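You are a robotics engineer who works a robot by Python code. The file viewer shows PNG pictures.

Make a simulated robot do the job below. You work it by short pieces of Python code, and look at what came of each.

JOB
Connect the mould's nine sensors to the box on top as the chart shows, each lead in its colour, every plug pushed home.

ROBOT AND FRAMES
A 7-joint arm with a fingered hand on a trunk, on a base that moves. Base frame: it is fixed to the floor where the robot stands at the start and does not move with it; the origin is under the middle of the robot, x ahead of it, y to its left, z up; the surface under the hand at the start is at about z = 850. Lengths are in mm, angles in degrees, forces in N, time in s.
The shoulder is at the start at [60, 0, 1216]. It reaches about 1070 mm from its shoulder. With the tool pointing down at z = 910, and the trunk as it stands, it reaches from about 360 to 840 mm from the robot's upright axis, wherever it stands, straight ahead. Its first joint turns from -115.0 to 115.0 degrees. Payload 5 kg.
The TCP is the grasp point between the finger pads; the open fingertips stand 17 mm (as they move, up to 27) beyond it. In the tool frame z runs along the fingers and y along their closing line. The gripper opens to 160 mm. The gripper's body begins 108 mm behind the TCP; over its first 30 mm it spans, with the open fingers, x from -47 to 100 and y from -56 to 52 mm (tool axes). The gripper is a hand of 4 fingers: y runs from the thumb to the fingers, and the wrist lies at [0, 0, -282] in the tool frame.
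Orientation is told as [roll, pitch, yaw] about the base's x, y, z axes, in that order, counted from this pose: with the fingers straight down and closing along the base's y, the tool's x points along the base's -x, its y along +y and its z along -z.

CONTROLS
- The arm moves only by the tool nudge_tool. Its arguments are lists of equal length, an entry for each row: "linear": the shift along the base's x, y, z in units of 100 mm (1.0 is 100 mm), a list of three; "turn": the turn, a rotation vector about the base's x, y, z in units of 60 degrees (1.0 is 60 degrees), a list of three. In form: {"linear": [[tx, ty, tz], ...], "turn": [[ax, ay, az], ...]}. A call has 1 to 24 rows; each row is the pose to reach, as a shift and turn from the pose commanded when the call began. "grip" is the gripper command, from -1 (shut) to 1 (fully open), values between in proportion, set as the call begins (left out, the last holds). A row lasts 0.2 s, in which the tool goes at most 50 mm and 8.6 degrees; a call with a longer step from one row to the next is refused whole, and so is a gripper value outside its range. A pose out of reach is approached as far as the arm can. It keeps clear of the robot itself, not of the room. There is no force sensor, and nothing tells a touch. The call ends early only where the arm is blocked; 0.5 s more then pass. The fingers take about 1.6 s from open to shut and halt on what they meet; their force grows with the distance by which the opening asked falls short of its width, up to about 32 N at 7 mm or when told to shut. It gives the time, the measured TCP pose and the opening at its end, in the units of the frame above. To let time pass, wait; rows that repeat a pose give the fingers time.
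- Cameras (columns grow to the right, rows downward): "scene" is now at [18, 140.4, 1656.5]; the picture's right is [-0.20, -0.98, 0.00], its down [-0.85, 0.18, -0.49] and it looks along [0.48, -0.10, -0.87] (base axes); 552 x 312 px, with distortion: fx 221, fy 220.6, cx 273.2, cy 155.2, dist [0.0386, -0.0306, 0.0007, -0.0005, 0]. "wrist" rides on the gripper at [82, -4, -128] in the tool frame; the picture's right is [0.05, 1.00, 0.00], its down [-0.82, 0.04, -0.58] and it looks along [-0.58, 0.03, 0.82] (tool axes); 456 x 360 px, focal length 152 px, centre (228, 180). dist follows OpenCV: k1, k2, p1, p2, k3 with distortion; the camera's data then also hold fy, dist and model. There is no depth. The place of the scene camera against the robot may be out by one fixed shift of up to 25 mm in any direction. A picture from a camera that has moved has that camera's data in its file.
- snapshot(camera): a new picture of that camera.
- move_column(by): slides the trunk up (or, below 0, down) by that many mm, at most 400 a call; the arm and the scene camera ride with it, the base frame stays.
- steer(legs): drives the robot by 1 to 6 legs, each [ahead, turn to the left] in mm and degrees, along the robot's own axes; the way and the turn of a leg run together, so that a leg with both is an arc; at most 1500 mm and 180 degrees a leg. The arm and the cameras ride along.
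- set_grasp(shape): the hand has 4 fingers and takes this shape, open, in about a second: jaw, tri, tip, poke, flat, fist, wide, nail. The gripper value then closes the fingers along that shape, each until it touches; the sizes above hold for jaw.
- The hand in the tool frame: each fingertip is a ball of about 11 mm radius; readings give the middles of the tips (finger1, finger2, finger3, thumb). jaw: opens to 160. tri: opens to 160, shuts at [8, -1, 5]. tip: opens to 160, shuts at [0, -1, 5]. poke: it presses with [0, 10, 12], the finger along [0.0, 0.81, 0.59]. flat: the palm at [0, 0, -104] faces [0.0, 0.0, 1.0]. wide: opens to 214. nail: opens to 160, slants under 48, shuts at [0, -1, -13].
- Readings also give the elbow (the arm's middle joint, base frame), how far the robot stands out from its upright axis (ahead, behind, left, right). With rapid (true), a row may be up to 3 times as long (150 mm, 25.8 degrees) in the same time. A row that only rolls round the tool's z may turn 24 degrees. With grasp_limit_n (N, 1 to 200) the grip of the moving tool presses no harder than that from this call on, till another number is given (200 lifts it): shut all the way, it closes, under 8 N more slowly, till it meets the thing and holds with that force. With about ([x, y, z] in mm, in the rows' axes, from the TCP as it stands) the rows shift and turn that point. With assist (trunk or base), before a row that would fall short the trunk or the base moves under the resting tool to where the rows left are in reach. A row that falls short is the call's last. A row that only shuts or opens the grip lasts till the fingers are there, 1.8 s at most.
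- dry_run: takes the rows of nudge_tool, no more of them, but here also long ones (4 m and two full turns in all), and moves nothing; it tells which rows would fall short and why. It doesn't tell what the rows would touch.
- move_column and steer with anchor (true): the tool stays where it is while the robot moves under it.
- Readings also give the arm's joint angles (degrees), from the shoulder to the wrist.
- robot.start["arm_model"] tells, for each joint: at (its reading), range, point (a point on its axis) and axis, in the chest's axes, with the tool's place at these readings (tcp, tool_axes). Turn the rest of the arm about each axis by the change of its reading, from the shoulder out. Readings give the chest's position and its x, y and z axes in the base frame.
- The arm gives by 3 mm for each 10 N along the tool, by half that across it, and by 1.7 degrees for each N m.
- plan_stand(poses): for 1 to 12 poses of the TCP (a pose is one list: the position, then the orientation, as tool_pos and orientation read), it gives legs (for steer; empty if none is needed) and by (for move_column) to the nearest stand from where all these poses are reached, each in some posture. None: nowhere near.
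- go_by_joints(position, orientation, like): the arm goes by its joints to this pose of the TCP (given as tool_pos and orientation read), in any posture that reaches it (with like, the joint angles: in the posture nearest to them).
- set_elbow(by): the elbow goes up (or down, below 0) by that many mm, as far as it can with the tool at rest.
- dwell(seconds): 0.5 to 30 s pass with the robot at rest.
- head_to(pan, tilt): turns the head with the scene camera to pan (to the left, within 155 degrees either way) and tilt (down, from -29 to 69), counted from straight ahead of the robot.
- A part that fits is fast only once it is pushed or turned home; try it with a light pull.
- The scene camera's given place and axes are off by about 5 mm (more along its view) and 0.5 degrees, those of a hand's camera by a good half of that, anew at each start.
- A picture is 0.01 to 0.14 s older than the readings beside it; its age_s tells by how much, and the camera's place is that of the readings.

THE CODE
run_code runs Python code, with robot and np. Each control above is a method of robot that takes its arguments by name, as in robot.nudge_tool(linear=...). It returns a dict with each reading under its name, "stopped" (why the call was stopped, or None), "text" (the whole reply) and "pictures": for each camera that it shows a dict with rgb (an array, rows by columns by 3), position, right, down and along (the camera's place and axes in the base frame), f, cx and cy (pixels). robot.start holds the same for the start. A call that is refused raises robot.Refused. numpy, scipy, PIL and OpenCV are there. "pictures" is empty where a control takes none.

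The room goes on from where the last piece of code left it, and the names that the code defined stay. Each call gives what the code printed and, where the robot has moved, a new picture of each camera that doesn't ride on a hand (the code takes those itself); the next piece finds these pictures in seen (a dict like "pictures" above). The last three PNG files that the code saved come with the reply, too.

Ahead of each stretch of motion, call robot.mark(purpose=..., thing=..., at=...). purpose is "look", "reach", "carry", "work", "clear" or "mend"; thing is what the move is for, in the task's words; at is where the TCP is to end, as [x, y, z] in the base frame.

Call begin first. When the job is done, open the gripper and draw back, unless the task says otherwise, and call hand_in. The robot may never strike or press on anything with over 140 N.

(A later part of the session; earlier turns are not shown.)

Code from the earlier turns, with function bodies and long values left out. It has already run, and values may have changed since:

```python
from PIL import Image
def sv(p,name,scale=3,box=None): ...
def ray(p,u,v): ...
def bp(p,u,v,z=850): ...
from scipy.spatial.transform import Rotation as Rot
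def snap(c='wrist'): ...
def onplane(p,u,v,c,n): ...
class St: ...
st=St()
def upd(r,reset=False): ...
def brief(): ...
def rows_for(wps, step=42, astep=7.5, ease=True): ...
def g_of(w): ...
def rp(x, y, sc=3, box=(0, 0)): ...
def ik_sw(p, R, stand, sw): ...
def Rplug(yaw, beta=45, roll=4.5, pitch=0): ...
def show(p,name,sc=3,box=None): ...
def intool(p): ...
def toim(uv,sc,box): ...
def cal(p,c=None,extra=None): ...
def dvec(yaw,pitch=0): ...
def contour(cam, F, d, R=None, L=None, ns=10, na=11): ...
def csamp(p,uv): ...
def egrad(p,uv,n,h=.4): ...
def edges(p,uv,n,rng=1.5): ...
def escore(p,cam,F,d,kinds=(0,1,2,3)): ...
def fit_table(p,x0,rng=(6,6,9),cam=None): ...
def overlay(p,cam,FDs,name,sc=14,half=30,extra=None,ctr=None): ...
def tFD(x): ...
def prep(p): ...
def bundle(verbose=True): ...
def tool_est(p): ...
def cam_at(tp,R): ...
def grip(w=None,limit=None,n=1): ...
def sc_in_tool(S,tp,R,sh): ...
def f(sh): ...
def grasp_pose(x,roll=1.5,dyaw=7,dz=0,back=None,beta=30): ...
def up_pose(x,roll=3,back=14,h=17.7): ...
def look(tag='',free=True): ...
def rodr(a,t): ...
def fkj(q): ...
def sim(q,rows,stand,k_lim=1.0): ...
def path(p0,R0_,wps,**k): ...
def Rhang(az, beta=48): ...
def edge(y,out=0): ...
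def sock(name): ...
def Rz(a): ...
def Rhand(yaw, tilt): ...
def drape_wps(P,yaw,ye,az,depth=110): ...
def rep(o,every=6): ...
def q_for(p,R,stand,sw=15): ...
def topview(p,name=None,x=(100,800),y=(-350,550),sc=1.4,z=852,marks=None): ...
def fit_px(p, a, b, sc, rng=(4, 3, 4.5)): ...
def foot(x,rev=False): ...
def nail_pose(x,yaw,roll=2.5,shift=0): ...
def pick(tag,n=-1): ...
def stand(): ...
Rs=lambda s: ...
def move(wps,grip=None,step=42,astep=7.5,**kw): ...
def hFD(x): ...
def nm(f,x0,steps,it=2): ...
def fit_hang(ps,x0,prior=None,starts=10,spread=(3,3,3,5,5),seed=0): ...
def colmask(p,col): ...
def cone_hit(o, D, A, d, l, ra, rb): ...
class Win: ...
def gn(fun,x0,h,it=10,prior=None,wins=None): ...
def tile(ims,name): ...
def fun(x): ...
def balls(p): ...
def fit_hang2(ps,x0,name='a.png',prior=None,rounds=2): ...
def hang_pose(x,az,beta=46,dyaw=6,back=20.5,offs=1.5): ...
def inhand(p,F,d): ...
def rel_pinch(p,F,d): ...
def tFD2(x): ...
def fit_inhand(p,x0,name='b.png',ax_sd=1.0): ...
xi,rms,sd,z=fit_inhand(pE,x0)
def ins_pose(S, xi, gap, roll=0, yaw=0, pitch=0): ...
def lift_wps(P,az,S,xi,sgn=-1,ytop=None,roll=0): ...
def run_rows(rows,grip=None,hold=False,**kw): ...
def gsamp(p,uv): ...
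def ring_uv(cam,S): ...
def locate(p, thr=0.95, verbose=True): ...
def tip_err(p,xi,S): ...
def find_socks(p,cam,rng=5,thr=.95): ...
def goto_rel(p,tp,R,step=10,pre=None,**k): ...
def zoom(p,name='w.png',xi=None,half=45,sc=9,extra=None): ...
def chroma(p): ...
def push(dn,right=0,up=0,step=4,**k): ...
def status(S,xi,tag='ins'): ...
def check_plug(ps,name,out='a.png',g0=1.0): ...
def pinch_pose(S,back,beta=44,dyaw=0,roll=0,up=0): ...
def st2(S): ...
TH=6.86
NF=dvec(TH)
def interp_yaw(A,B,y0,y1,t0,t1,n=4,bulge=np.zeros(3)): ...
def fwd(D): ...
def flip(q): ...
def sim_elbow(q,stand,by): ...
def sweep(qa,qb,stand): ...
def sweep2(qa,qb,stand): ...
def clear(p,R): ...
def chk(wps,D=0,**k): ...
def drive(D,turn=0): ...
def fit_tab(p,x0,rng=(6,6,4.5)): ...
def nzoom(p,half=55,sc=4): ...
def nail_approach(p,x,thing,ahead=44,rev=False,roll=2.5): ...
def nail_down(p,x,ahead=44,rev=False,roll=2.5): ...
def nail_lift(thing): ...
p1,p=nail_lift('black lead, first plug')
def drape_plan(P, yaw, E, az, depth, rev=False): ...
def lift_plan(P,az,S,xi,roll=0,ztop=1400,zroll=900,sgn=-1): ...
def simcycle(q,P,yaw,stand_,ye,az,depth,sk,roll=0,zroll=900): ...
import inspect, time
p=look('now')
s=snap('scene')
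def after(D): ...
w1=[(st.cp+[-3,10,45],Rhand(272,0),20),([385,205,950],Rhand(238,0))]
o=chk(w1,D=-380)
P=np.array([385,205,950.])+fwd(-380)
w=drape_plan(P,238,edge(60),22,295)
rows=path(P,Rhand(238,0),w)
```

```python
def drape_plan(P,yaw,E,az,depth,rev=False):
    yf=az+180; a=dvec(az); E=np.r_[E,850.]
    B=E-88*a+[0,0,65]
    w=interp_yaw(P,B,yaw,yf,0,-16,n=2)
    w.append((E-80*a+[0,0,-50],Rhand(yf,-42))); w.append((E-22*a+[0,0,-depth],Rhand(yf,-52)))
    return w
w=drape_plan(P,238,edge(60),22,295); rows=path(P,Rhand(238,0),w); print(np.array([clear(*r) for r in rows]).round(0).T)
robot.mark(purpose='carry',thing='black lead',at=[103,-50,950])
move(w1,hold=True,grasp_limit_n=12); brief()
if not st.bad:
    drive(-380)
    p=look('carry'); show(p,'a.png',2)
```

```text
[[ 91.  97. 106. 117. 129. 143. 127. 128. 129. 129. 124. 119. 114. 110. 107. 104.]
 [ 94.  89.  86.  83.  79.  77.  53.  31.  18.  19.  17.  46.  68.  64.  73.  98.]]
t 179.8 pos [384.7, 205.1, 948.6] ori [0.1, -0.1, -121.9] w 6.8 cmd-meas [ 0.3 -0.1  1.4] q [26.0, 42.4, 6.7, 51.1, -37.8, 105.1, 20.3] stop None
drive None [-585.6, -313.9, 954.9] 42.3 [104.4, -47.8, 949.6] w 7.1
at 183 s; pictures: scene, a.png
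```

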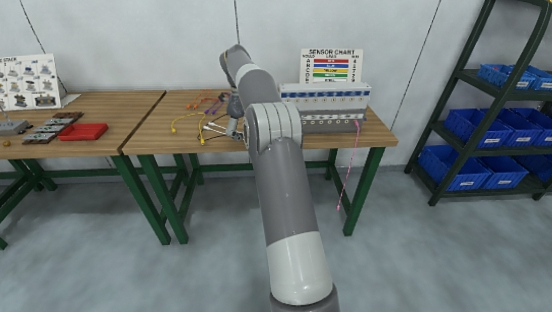

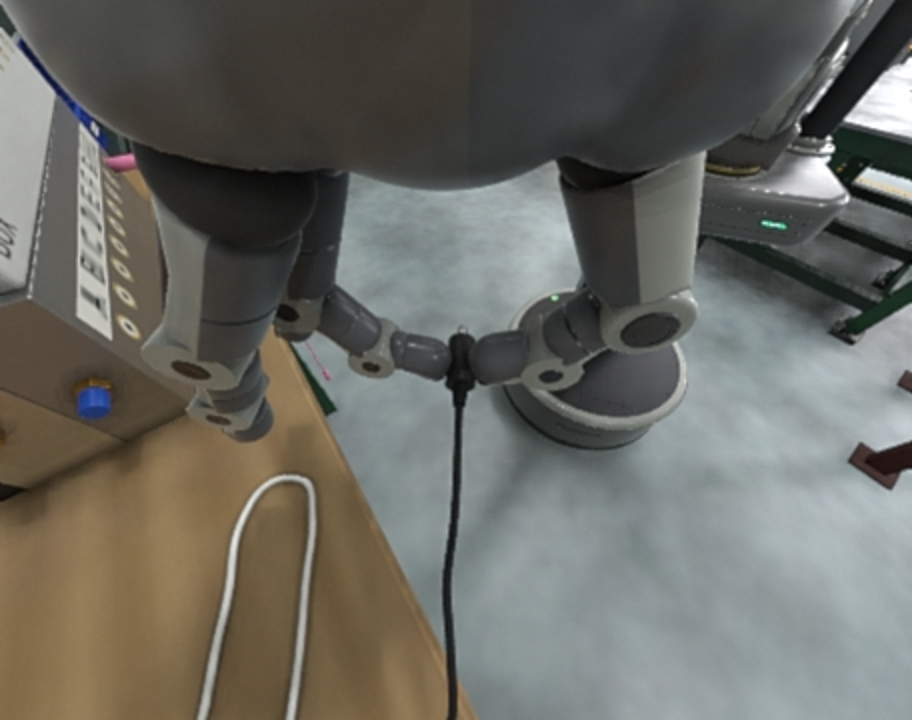

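```python
s=snap('scene'); sv(s,'a.png',9,(160,70,290,170)); topview(s,'b.png',x=(100,850),y=(-150,550))
```

```text
at 183 s; pictures: a.png, b.png
```

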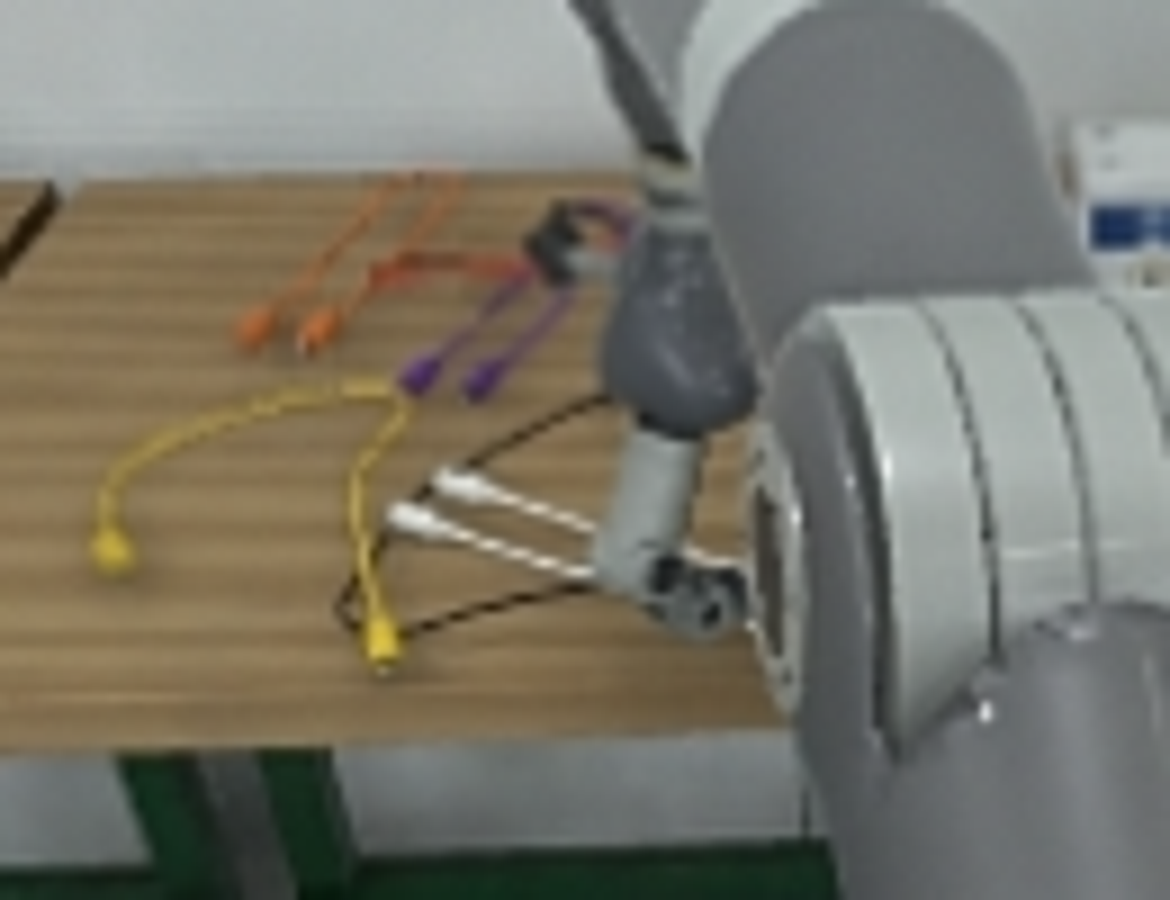

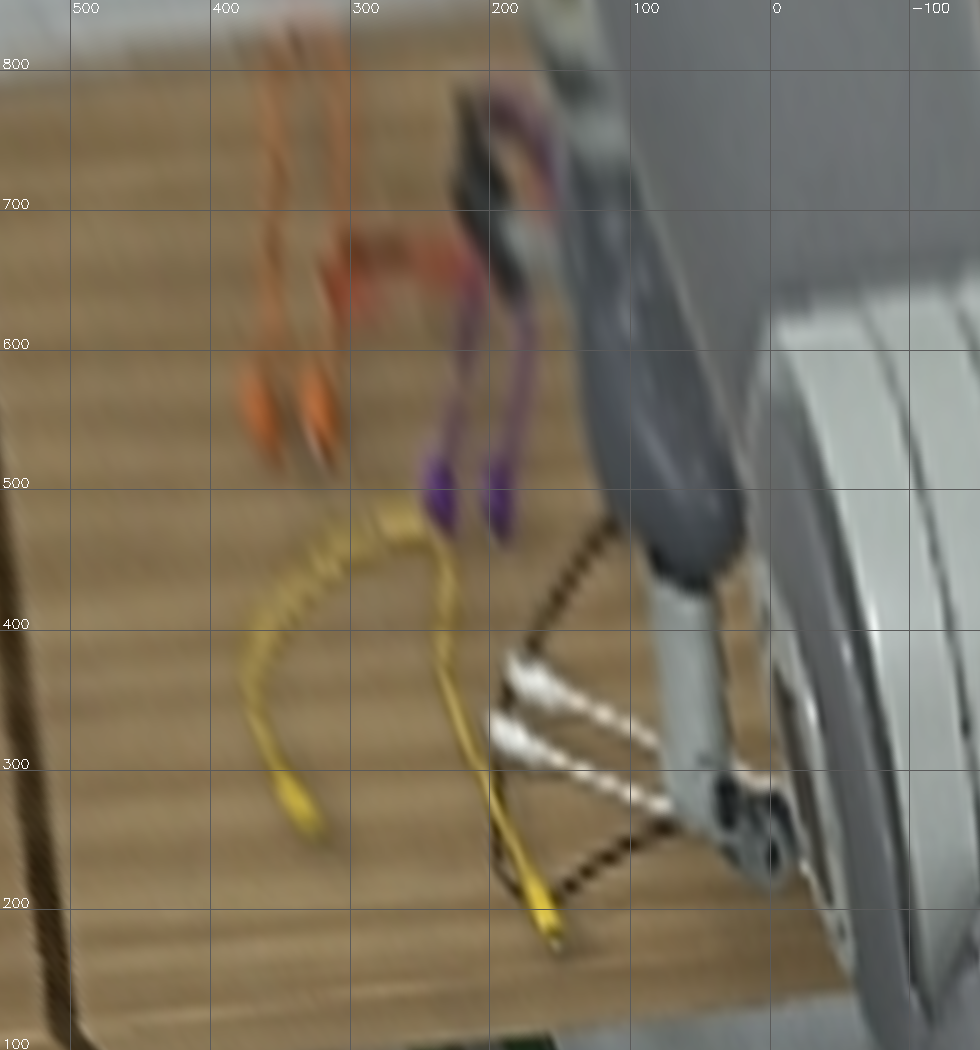

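```python
w=drape_plan(st.cp,238,edge(60),22,290)
chk(w)
robot.mark(purpose='carry',thing='black lead',at=list(w[-1][0]))
mid=(w[2][0]+(w[3][0]-w[2][0])*.4,Rhand(202,-46))
move(w[:3]+[mid],step=34,hold=True); brief()
p=look('drape'); show(p,'a.png',2)
s=snap('scene'); topview(s,'b.png',x=(100,850),y=(-150,550))
```

```text
16 rows maxerr 0  min|q6| 0  maxstep 17  q4max 109 q1 3..26 q5 -33..9 q7 30..117 end [  3.  65. -15.  96.   9. -36. 117.] clear mould 92 table 16
t 186.3 pos [113.4, 38.5, 704.7] ori [-0.5, 45.9, -158.4] w 6.1 cmd-meas [-1.14  0.22 -0.7 ] q [5.6, 42.6, -12.2, 107.1, -3.3, -17.2, 111.9] stop None
at 187 s; pictures: scene, a.png, b.png
```

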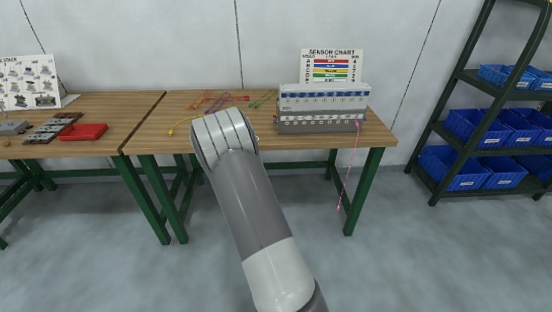

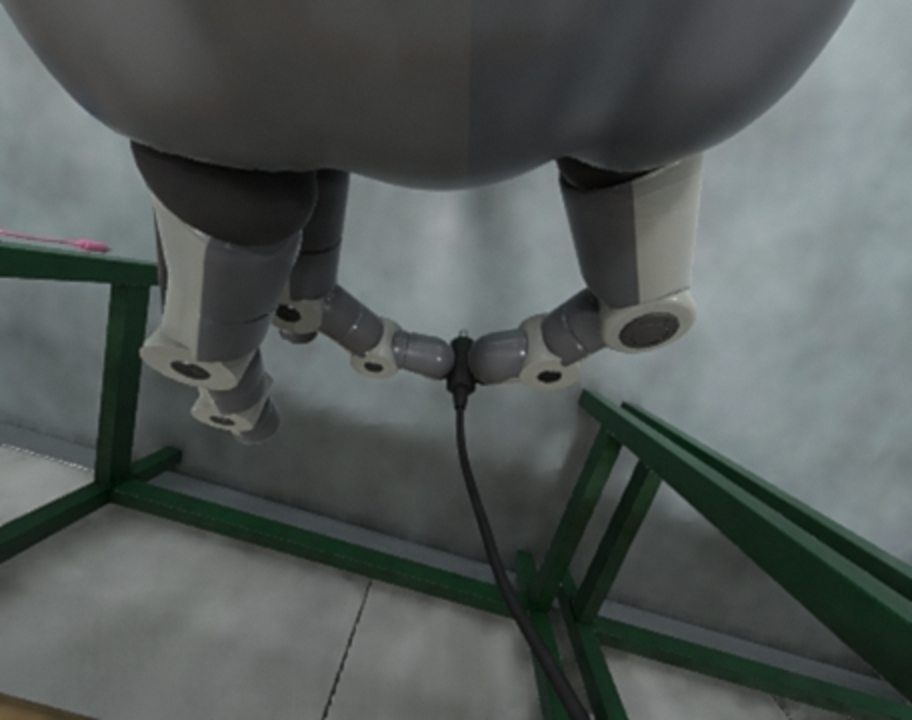

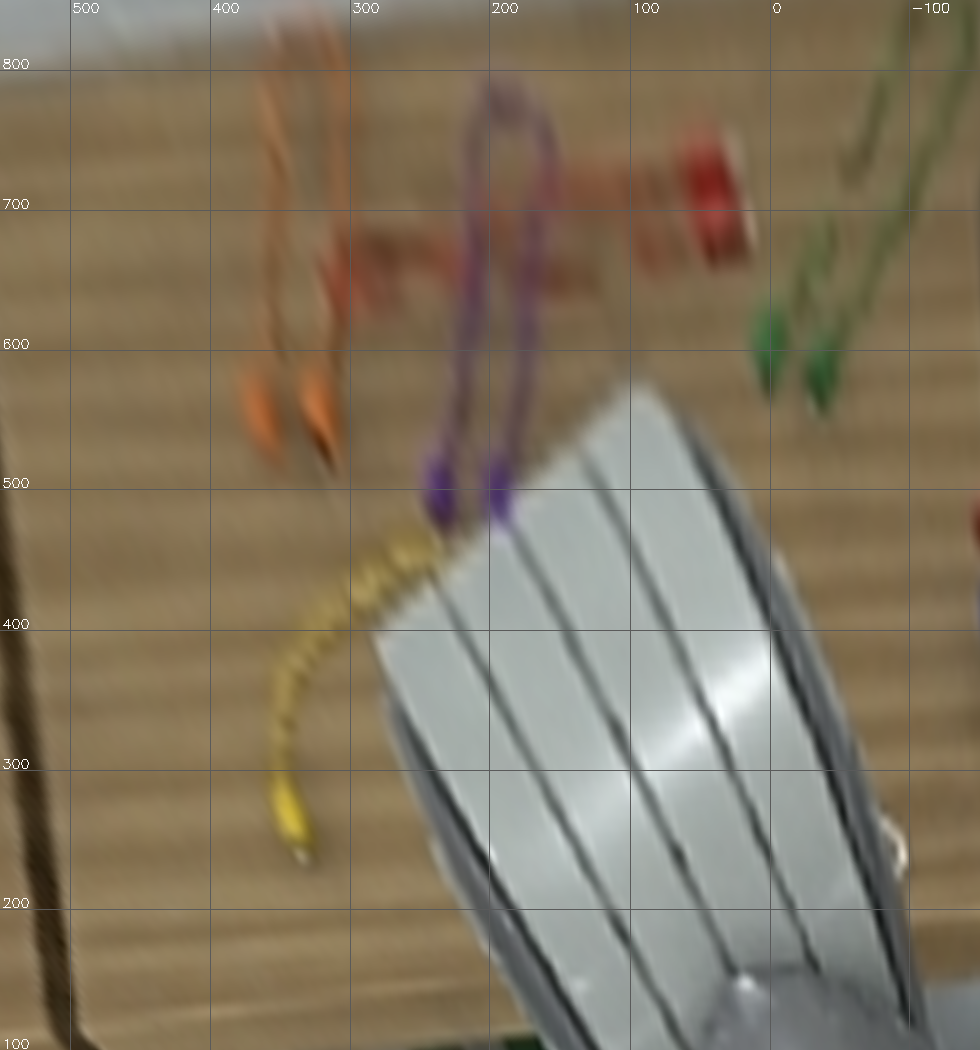

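```python
w=drape_plan(st.cp,238,edge(60),22,280)
move(w[3:],step=30,hold=True); brief()
p=look('drape'); show(p,'a.png',2)
s=snap('scene'); topview(s,'b.png',x=(0,750),y=(-150,550)); sv(s,'c.png',9,(160,80,290,180))
```

```text
t 188.1 pos [143.7, 52.8, 571.3] ori [-0.5, 52.0, -158.4] w 5.8 cmd-meas [ 0.82 -1.04 -1.3 ] q [3.9, 63.7, -14.2, 96.9, 8.5, -35.6, 116.0] stop None
at 189 s; pictures: scene, a.png, b.png, c.png
```

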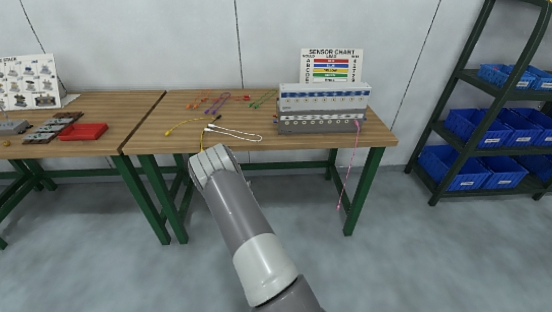

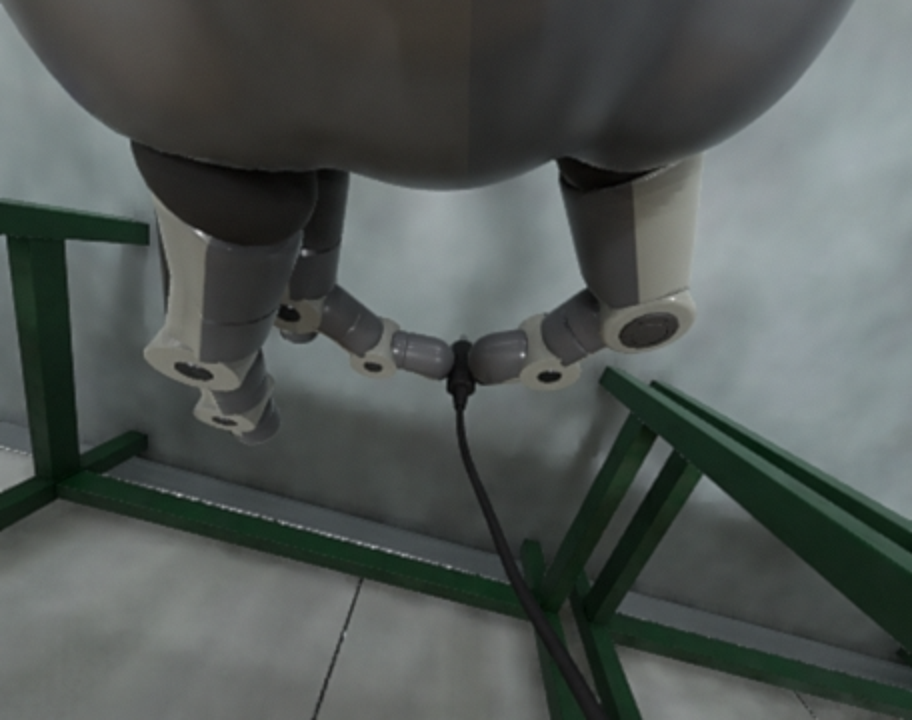

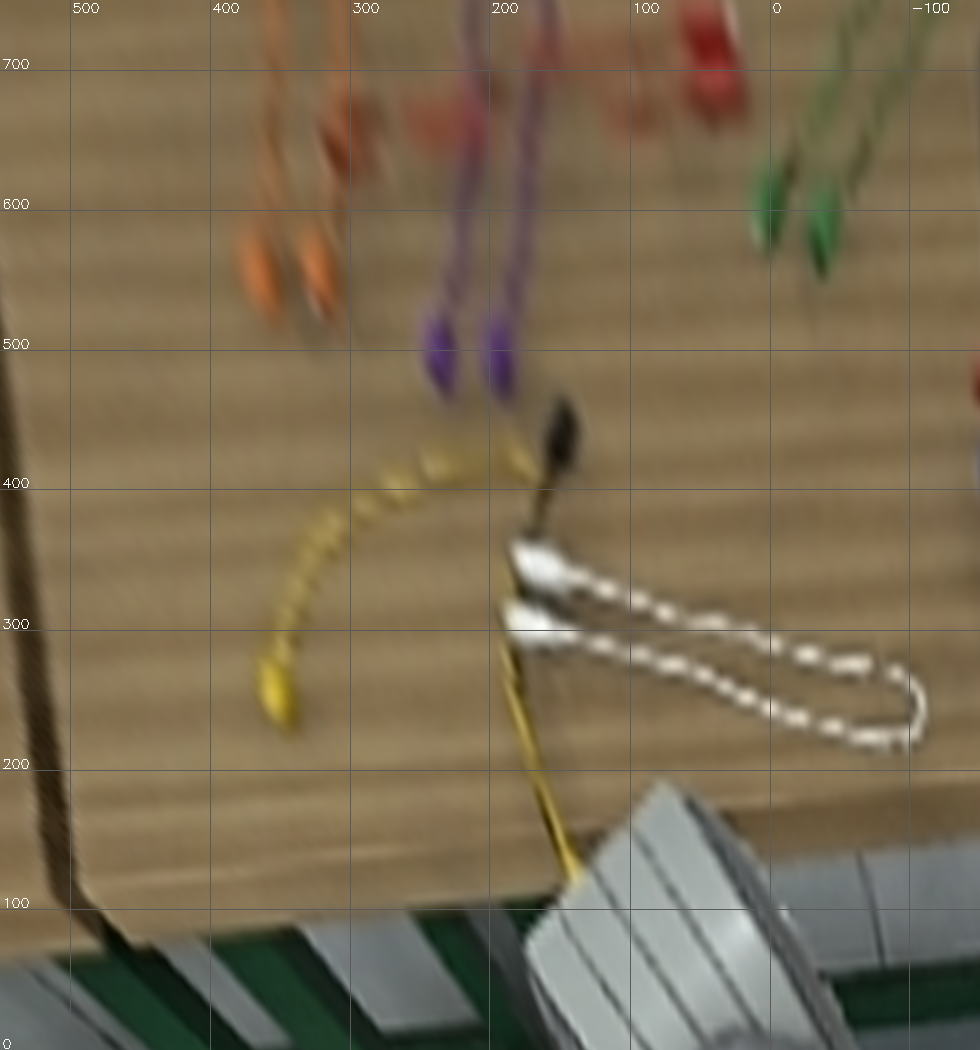

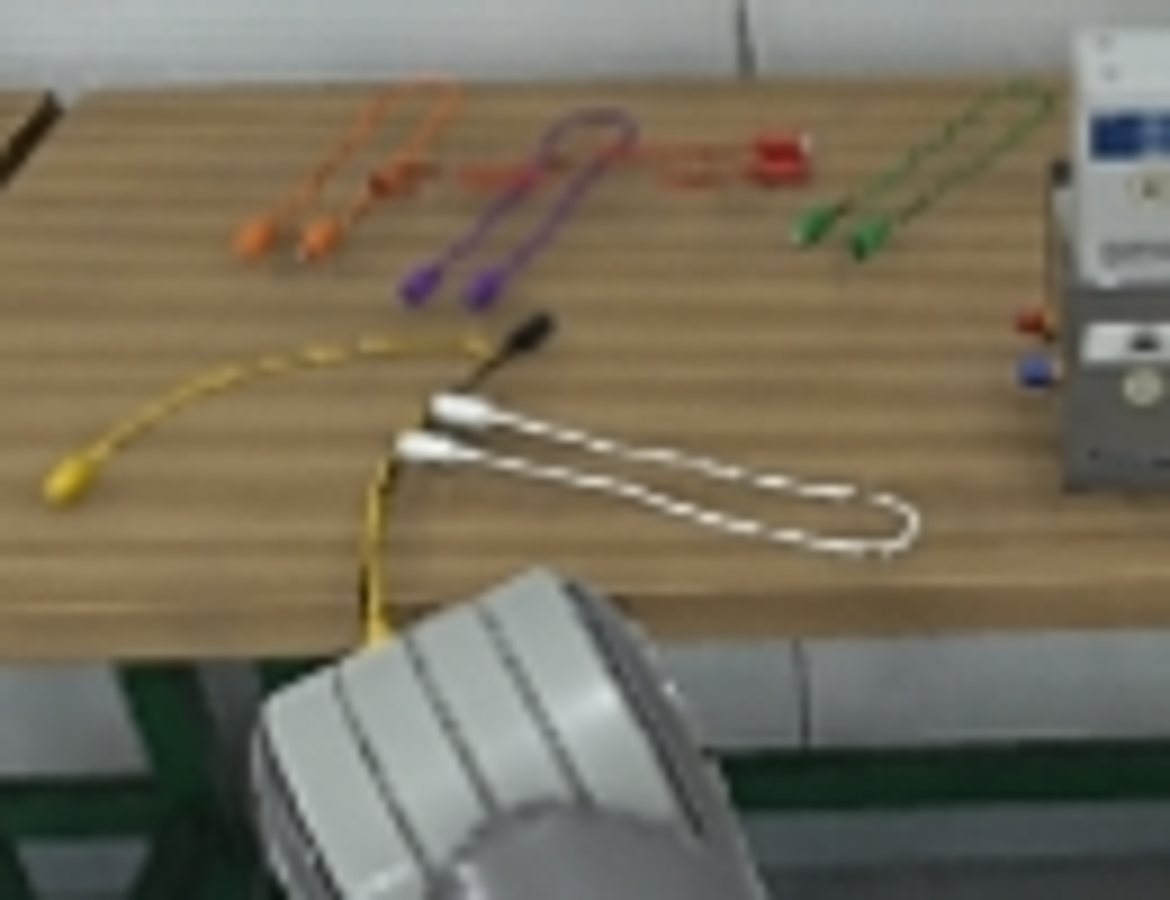

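```python
s=snap('scene')
Eo=np.r_[edge(0),850.]
print(onplane(s,160+368/9,80+590/9,Eo,NF), onplane(s,160+378/9,80+635/9,Eo,NF), bp(s,160+530/9,80+335/9,857),bp(s,160+420/9,80+445/9,857))
def lift_plan(P,az,S,xi,roll=0,ztop=1400,zroll=900,sgn=-1,inw=-15):
    a=dvec(az); R1=Rhang(az,46); zt=R1[:,2]; E=np.r_[edge(P[1]),0]
    A=P-40*a+[0,0,90]; A2=E-100*a; A2[2]=zroll; B=E+(-70+max(inw,0)*.7)*a; B[2]=zroll+300
    w=[(A,R1),(A2,R1)]
    for s in (.33,.66,1): w.append((A2+(B-A2)*s,Rot.from_rotvec(zt*np.radians(sgn*180*s)).as_matrix()@Rhang(az,46-15*s)))
    top=E+inw*a; top[2]=ztop; w.append((top,Rplug(az,82,0),32))
    Q=S-130*NF; Q[2]=1230; w.append((Q,Rplug(TH,70,0),36)); p1,R1=ins_pose(S,xi,85,roll); w.append((p1+[0,0,70],R1)); w.append((*ins_pose(S,xi,35,roll),25))
    return w
for ye in (170,):
  for az in (15,22,28,34,40):
    for inw in (-15,100):
        Pg=np.r_[edge(ye),850-295]; Rg_=Rot.from_rotvec(dvec(az)*np.radians(6)).as_matrix()@Rhang(az,46)
        w2=[(Pg,Rg_)]+lift_plan(Pg,az,sock('H'),xi,-15,inw=inw); o=sim(st.r['joint angles'],rows_for(w2),stand()); print(az,inw,rep(o),len(o))
```

```text
[153.95 150.05 858.51] [153.88 150.63 830.68] [422.04 141.49 857.  ] [292.97 168.04 857.  ]
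15 -15 maxerr 9  min|q6| 1  maxstep 20  q4max 99 q1 -35..76 q5 -51..56 q7 -172..115 end [  54.   37.  -13.   77.   34.   34. -169.] 76
15 100 maxerr 48  min|q6| 1  maxstep 16  q4max 99 q1 -35..93 q5 -38..43 q7 -166..115 end [  68.   37.    9.   77.   11.   29. -152.] 77
22 -15 maxerr 5  min|q6| 1  maxstep 14  q4max 102 q1 -19..78 q5 -53..51 q7 -171..115 end [  57.   37.   -9.   77.   30.   33. -166.] 76
22 100 maxerr 44  min|q6| 1  maxstep 19  q4max 102 q1 -19..111 q5 -47..25 q7 -154..115 end [  82.   40.   32.   77.  -20.   29. -130.] 77
28 -15 maxerr 581  min|q6| 0  maxstep 19  q4max 103 q1 -5..54 q5 -93..3 q7 -172..116 end [  48.   91.   26.    2.  -88.  141. -172.] 76
28 100 maxerr 43  min|q6| 0  maxstep 20  q4max 103 q1 -1..112 q5 -60..23 q7 -152..116 end [  86.   42.   37.   77.  -29.   30. -125.] 77
34 -15 maxerr 610  min|q6| 0  maxstep 17  q4max 103 q1 -15..58 q5 -101..-0 q7 -172..117 end [  48.   91.   26.    2.  -88.  141. -172.] 76
34 100 maxerr 40  min|q6| 0  maxstep 27  q4max 103 q1 6..112 q5 -110..-0 q7 -115..117 end [ 103.   74.   94.   77. -110.   65. -105.] 77
40 -15 maxerr 4  min|q6| 2  maxstep 20  q4max 102 q1 8..112 q5 -110..-4 q7 -131..118 end [ 103.   74.   94.   77. -110.   65. -105.] 76
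40 100 maxerr 44  min|q6| 2  maxstep 20  q4max 102 q1 8..112 q5 -110..-4 q7 -120..118 end [ 103.   74.   94.   77. -110.   65. -105.] 78
at 189 s; pictures: none, as the robot has not moved
```

```python
AZ=22
tp=np.r_[edge(148),850-288]-24*dvec(AZ)
robot.mark(purpose='carry',thing='black lead',at=list(tp))
move([(tp,Rhand(AZ+180,-48))],step=22,hold=True); brief()
p0=look('held'); 
robot.mark(purpose='clear',thing='black lead',at=list(tp))
upd(robot.set_grasp(shape='tip')); brief()
p=look('hang'); show(p,'a.png',2); show(p0,'c.png',1.5)
s=snap('scene'); sv(s,'b.png',9,(160,80,290,180))
```

```text
t 190.0 pos [129.9, 139.9, 561.0] ori [-0.2, 48.0, -158.2] w 5.6 cmd-meas [ 2.38 -0.89  1.  ] q [-5.8, 66.8, -17.6, 87.8, 13.6, -21.6, 112.3] stop None
t 190.9 pos [129.8, 140.1, 561.2] ori [-0.2, 48.2, -158.1] w 158.3 cmd-meas [ 2.48 -1.09  0.8 ] q [-5.7, 66.8, -17.5, 87.9, 13.6, -21.7, 112.3] stop None
at 192 s; pictures: scene, a.png, c.png, b.png
```

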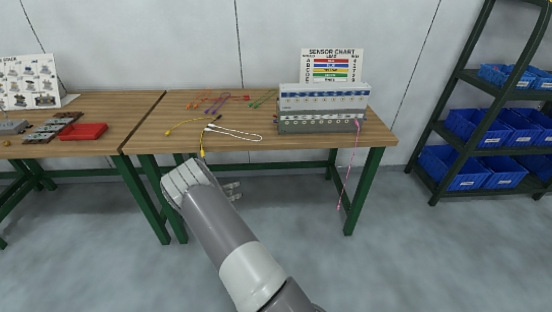

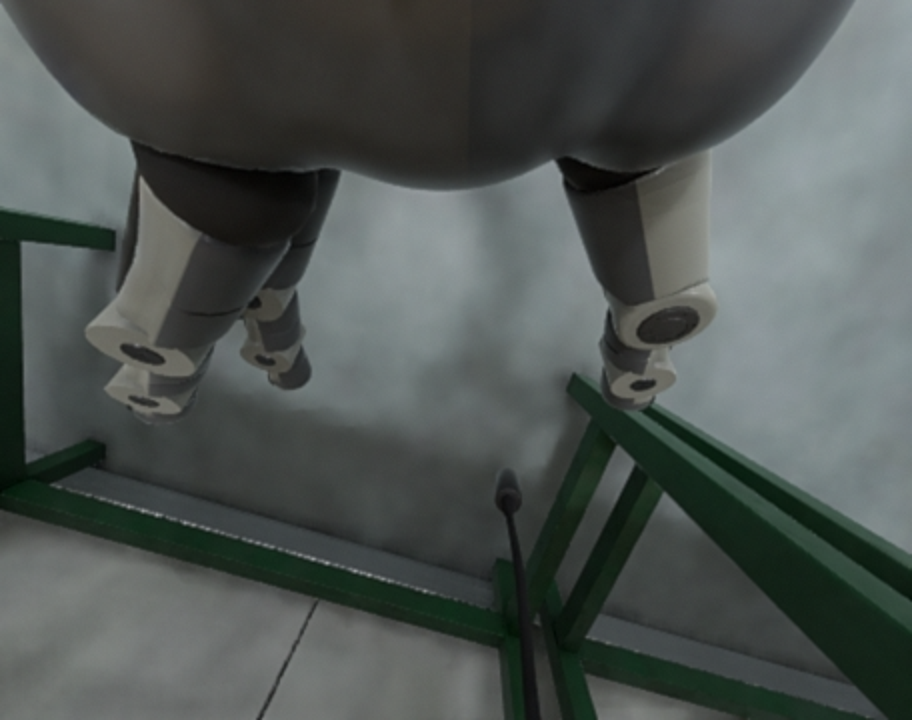

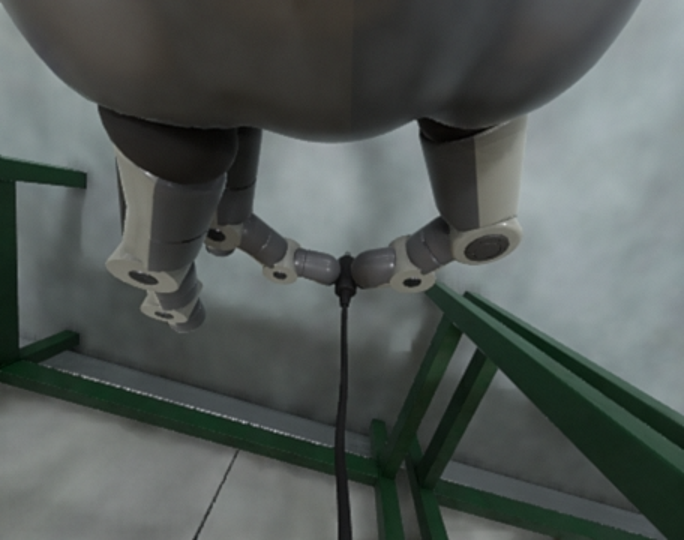

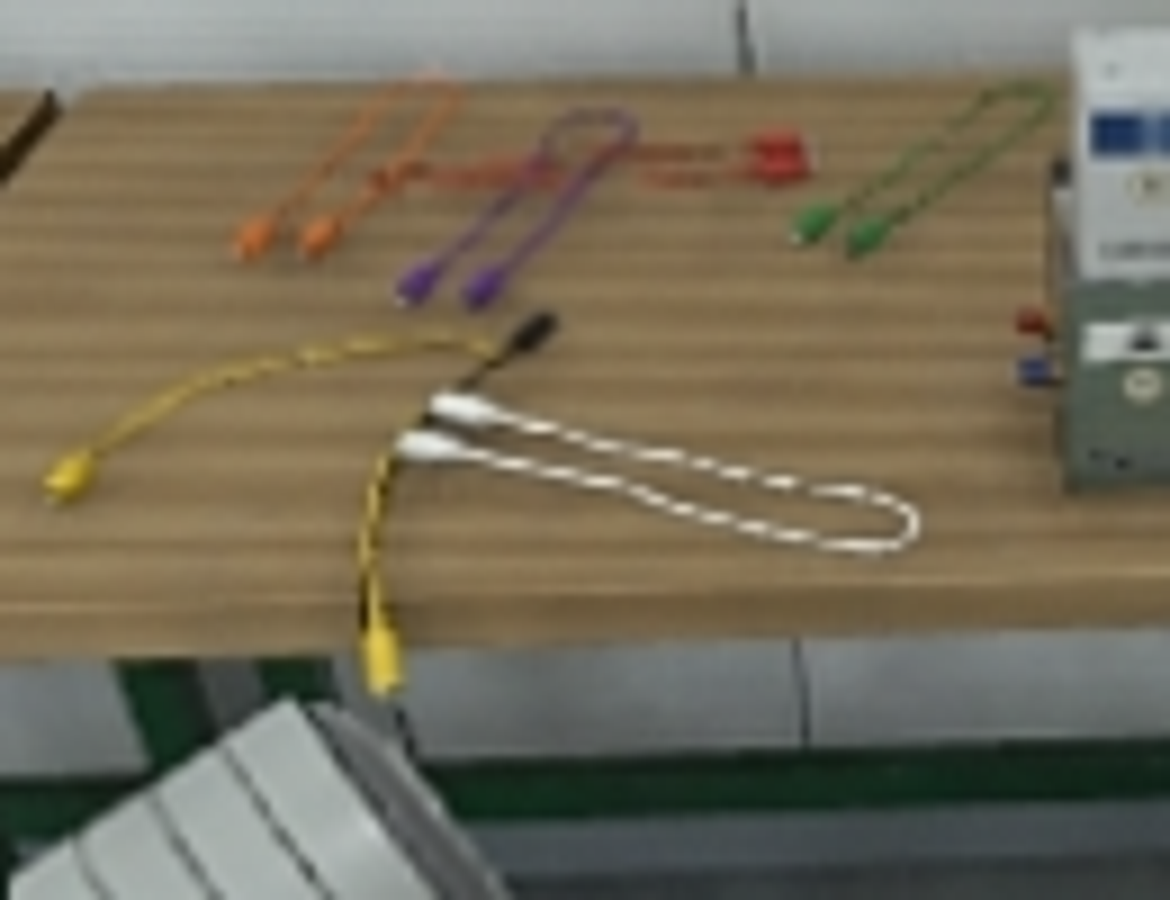

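```python
ims=[]
for k in range(4):
    p=look('hang'); ims.append(np.array(Image.fromarray(np.rot90(p['rgb'],2)).crop((190,150,300,300)).resize((330,450),Image.BICUBIC))); time.sleep(.25)
tile(ims,'a.png'); show(p,'b.png',3)
```

```text
at 194 s; pictures: a.png, b.png
```

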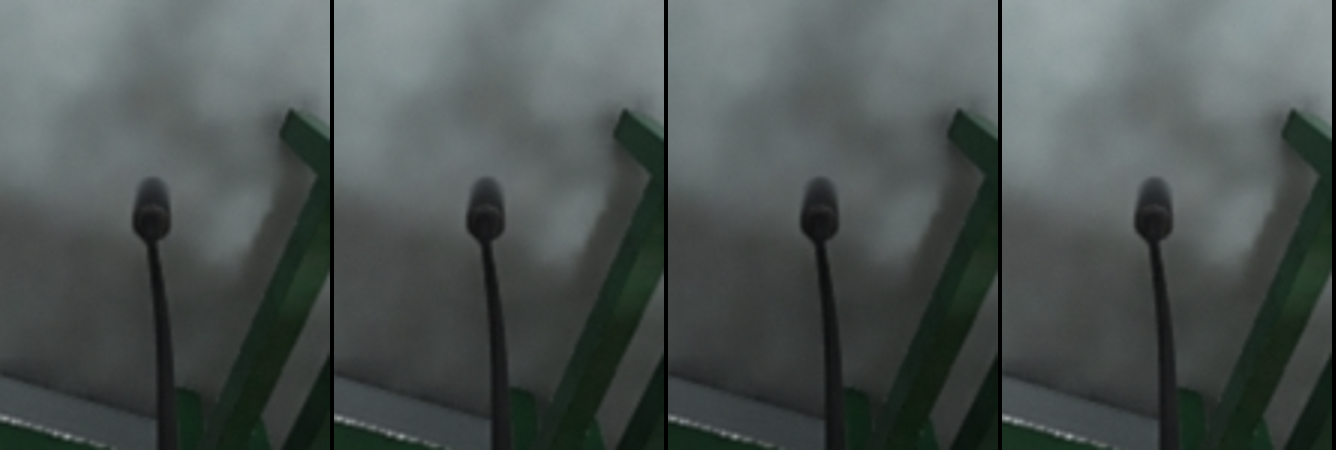

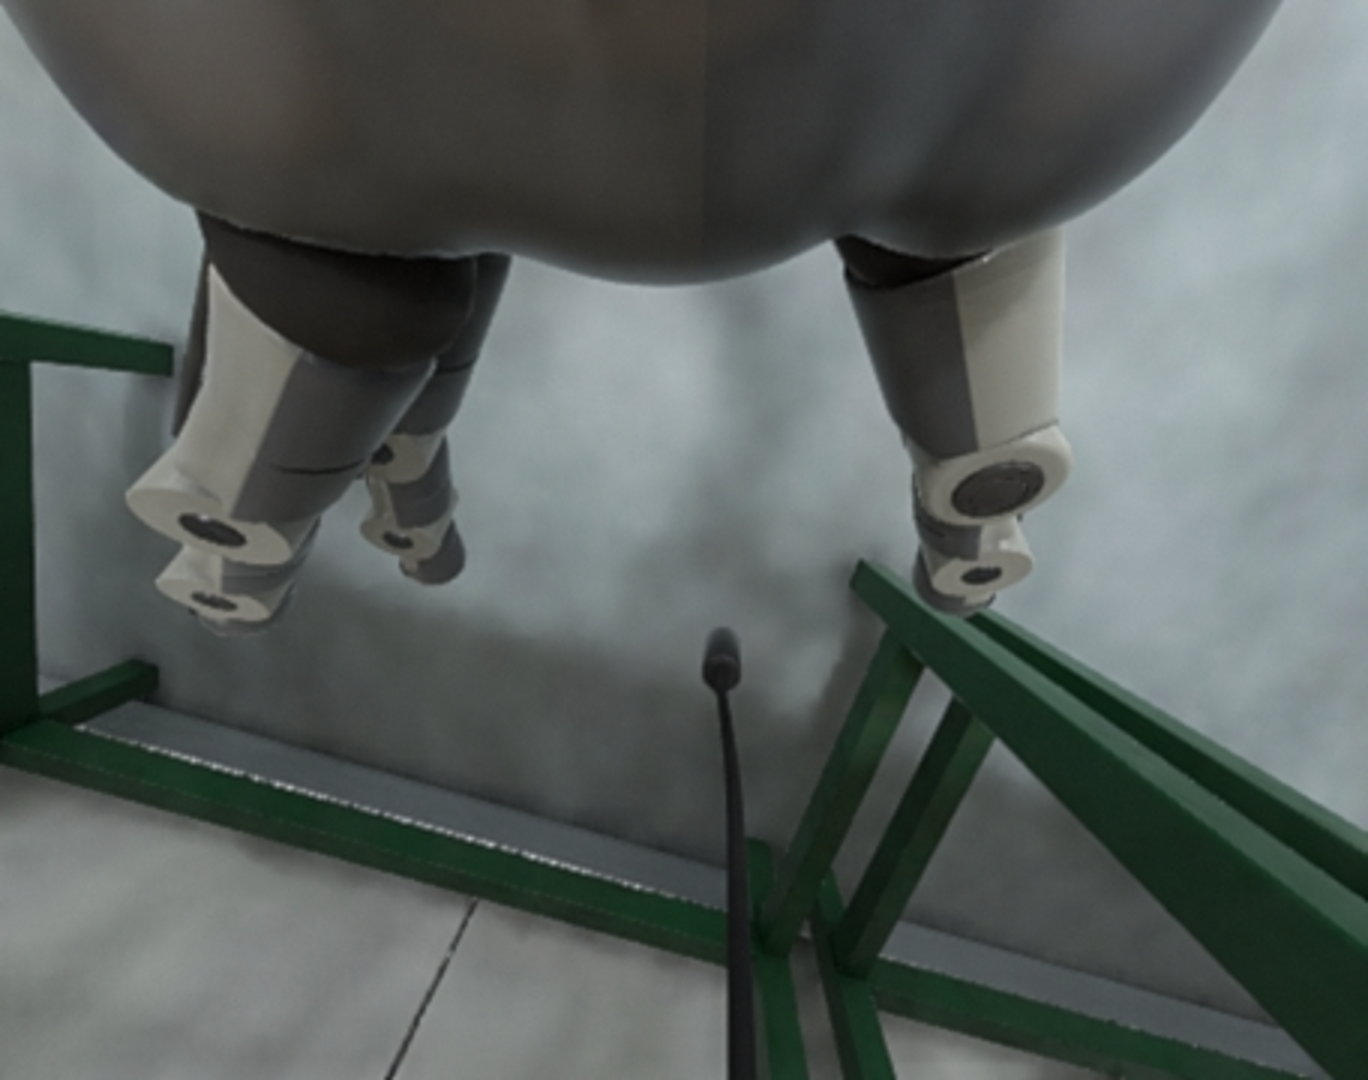

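```python
def at_depth(p,u,v,dep):
    o,d=ray(p['cam'],u,v); return o+d*dep/(d@p['cam']['along'])
c=at_depth(p,*rp(721,660,3),178); print(c)
x,rms,sd=fit_hang2([p],[*c,0,0],'a.png',prior=(np.r_[c,0,0],np.array([30,30,30,5,5]))); print(x,rms,sd)
p1=p; x1=x
gp,gR=hang_pose(x,AZ); print(gp,st.cp)
```

```text
[164.88 172.6  549.85]
[167.95 174.68 540.35  -0.21   3.73] 2.654476369105591 [0.18 0.12 0.37 0.45 0.37]
[163.38 171.19 550.73] [132.28 139.01 562.  ]
at 194 s; pictures: a.png
```

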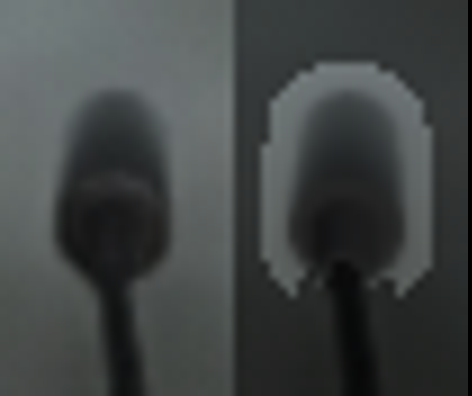

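```python
def hang_pre(p,x,az,thing,back=30,dz=0,w=48,**k):
    gp,gR=hang_pose(x,az,**k); off=st.cp-p['meas']
    robot.mark(purpose='reach',thing=thing,at=list(gp))
    tgt=gp+off-back*dvec(az)+[0,0,dz]
    rows=rows_for([(tgt,gR)],step=max(np.linalg.norm(tgt-st.cp)/5.9,.5) if np.linalg.norm(tgt-st.cp)<200 else 36)
    run_rows(rows,grip=g_of(w),grasp_limit_n=200); return look('pre')
x=np.r_[x1[:2]-[1,1],x1[2]+3,x1[3:]*.5]
p2=hang_pre(p1,x,AZ,'black lead',back=26); brief()
x,rms,sd=fit_hang2([p1,p2],x1,'a.png',rounds=3); print(x,rms,sd); show(p2,'b.png',2)
```

```text
t 195.6 pos [139.8, 158.8, 554.7] ori [5.6, 44.5, -154.2] w 76.2 cmd-meas [ 0.93  0.01 -0.19] q [-10.5, 70.5, -23.3, 80.0, 14.7, -9.3, 108.4] stop None
[161.69 170.73 553.23   4.13   4.44] 3.321466531123713 [0.15 0.1  0.27 0.44 0.4 ]
at 196 s; pictures: scene, a.png, b.png
```

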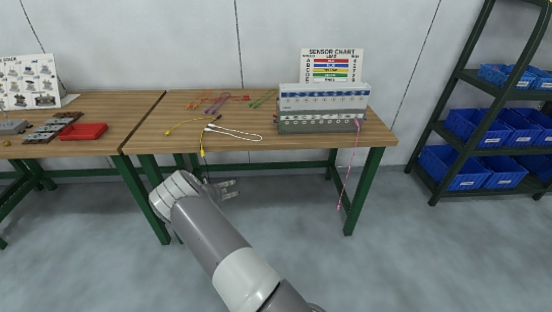

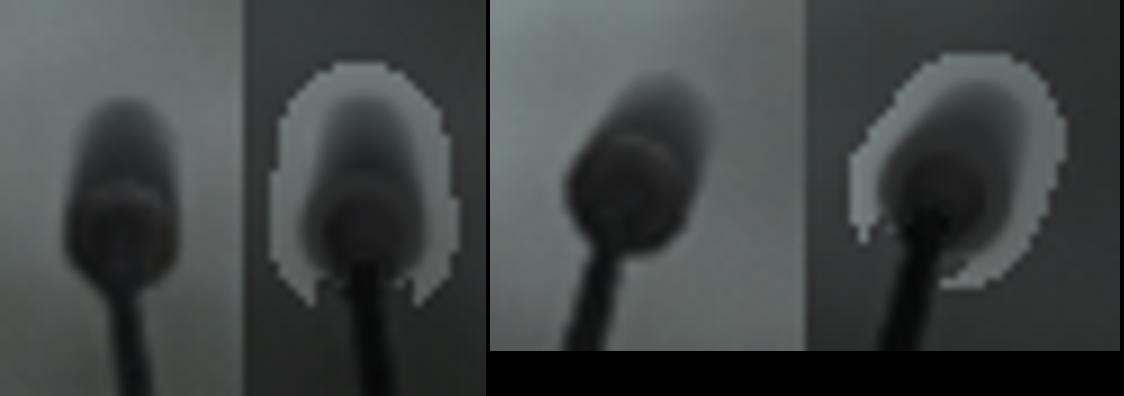

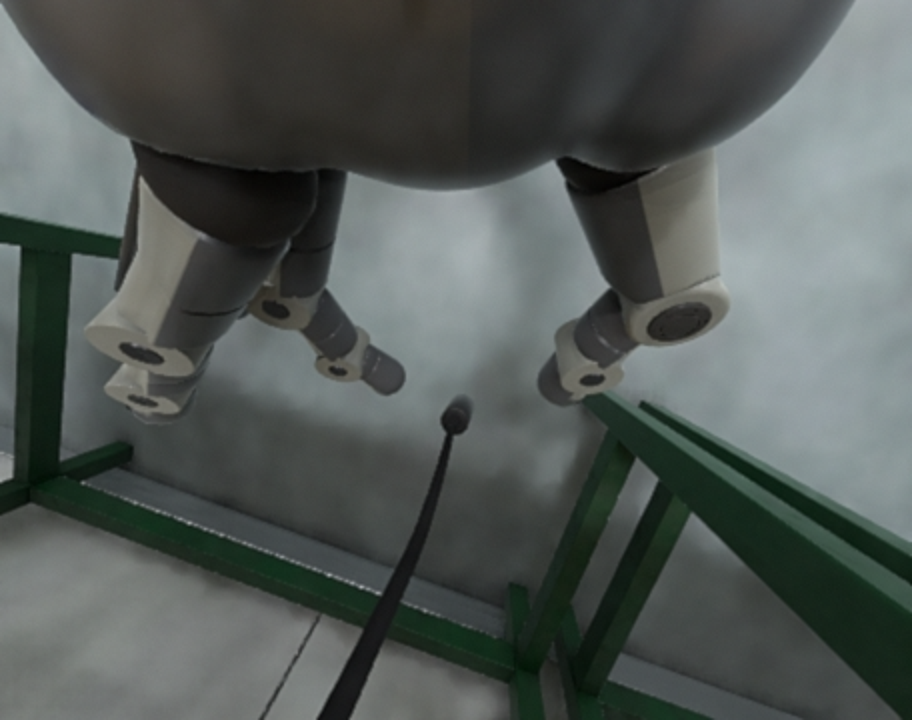

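```python
def hang_in(p,x,az,w=30,**k):
    gp,gR=hang_pose(x,az,**k); off=st.cp-p['meas']
    tgt=gp+off; rows=rows_for([(tgt,gR)],step=max(np.linalg.norm(tgt-st.cp)/3.9,.5))
    run_rows(rows,grip=g_of(w)); return look('in')
p2b=look('pre')
p3=hang_in(p2,x,AZ); brief()
x3,rms,sd=fit_hang2([p1,p2b,p3],x,'a.png',rounds=2); print(x3,rms,sd,rel_pinch(p3,*hFD(x3))); zoom(p3,'b.png')
```

```text
t 197.4 pos [155.7, 168.4, 562.3] ori [5.1, 49.0, -154.8] w 29.6 cmd-meas [ 0.76 -1.88  0.72] q [-11.2, 72.1, -24.8, 78.7, 17.9, -14.0, 110.0] stop None
[161.22 170.75 552.35   2.3    4.47] 3.9596628733688415 [0.16 0.1  0.33 0.47 0.38] {'back': np.float64(20.5), 'pinch_left': np.float64(-0.6), 'pinch_up': np.float64(2.1), 'beta': np.float64(44.7), 'dyaw': np.float64(6.7)}
at 197 s; pictures: scene, a.png, b.png
```

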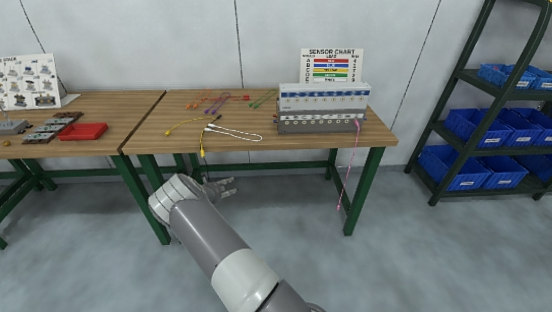

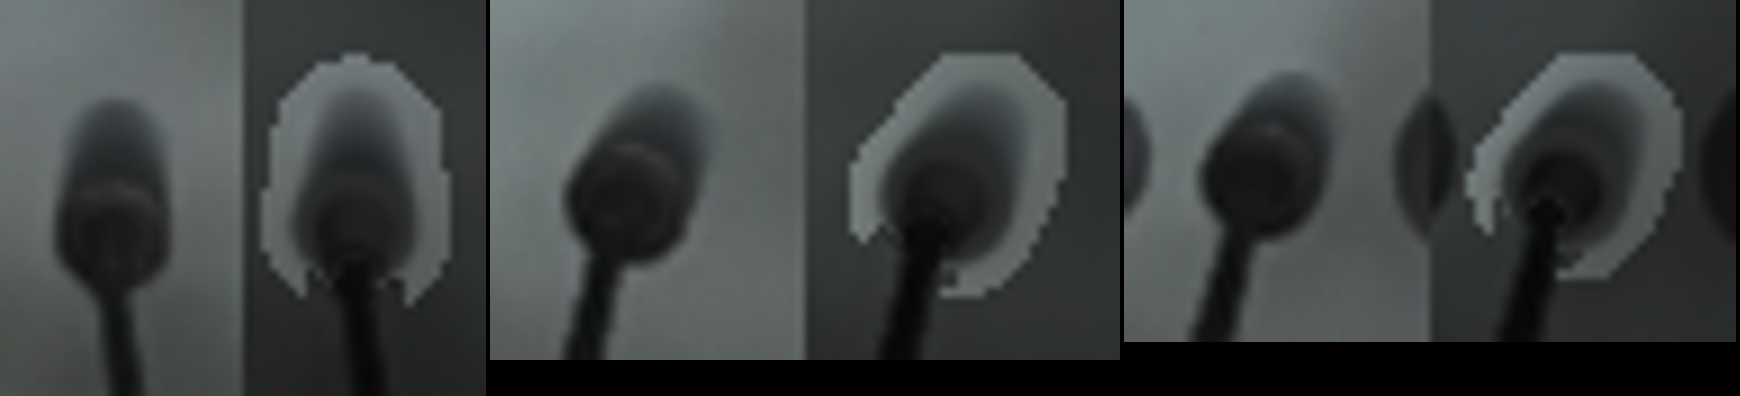

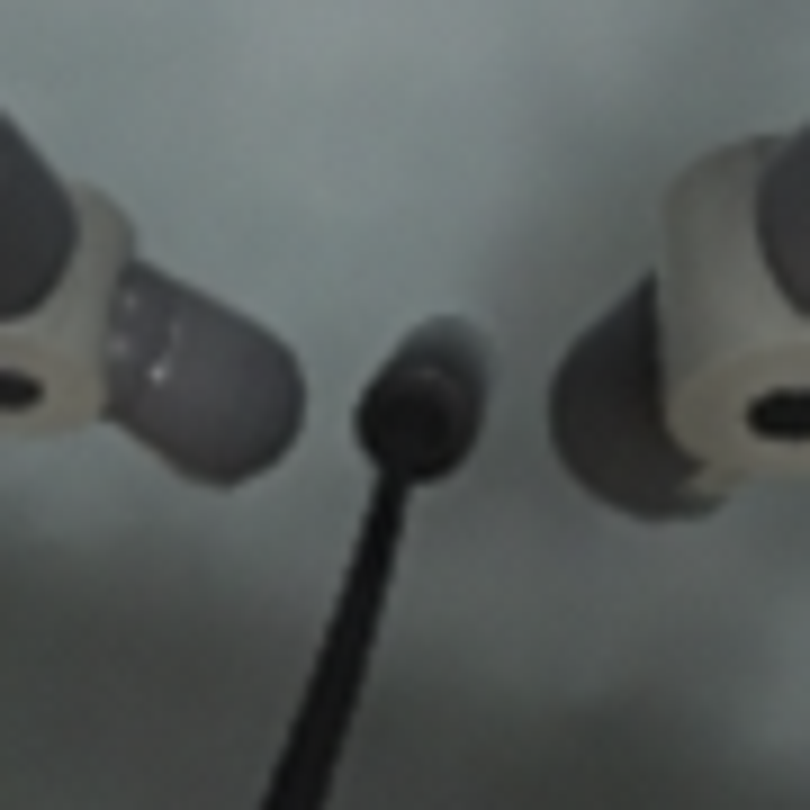

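```python
def xi_of(p,x):
    F,d=inhand(p,*hFD(x)); return np.r_[F-20*d,np.degrees(np.arctan2(d[2],-d[0])),-np.degrees(np.arcsin(d[1]))]
xi_pink=xi.copy()
x0=xi_of(p3,x3); print(x0)
grip(limit=200); brief()
p4=look('shut'); print(p4['tips'])
xi,rms,sd,z=fit_inhand(p4,x0,'a.png'); print(xi,rms,sd,z); zoom(p4,'b.png',xi)
```

```text
[ 1.08 -0.43  7.43 44.71  6.68]
t 198.7 pos [155.8, 168.3, 562.4] ori [5.2, 49.1, -154.8] w 12.2 cmd-meas [ 0.66 -1.78  0.62] q [-11.2, 72.1, -24.8, 78.7, 17.9, -14.0, 110.0] stop None
[[29.4, 115.1, -7.5], [-0.6, 15.8, 4.8], [-29.9, 119.4, -10.7], [-0.7, -15.2, 2.5]]
[-0.94  0.08  5.61 40.2   5.13] 3.049102237321763 [0.32 0.18 0.17 0.92 0.86 0.15 0.17 0.15 0.14] [ 0.09  0.53  2.71 -4.51 -1.56 -0.11 -1.52 -0.5  -1.28]
at 199 s; pictures: scene, a.png, b.png
```

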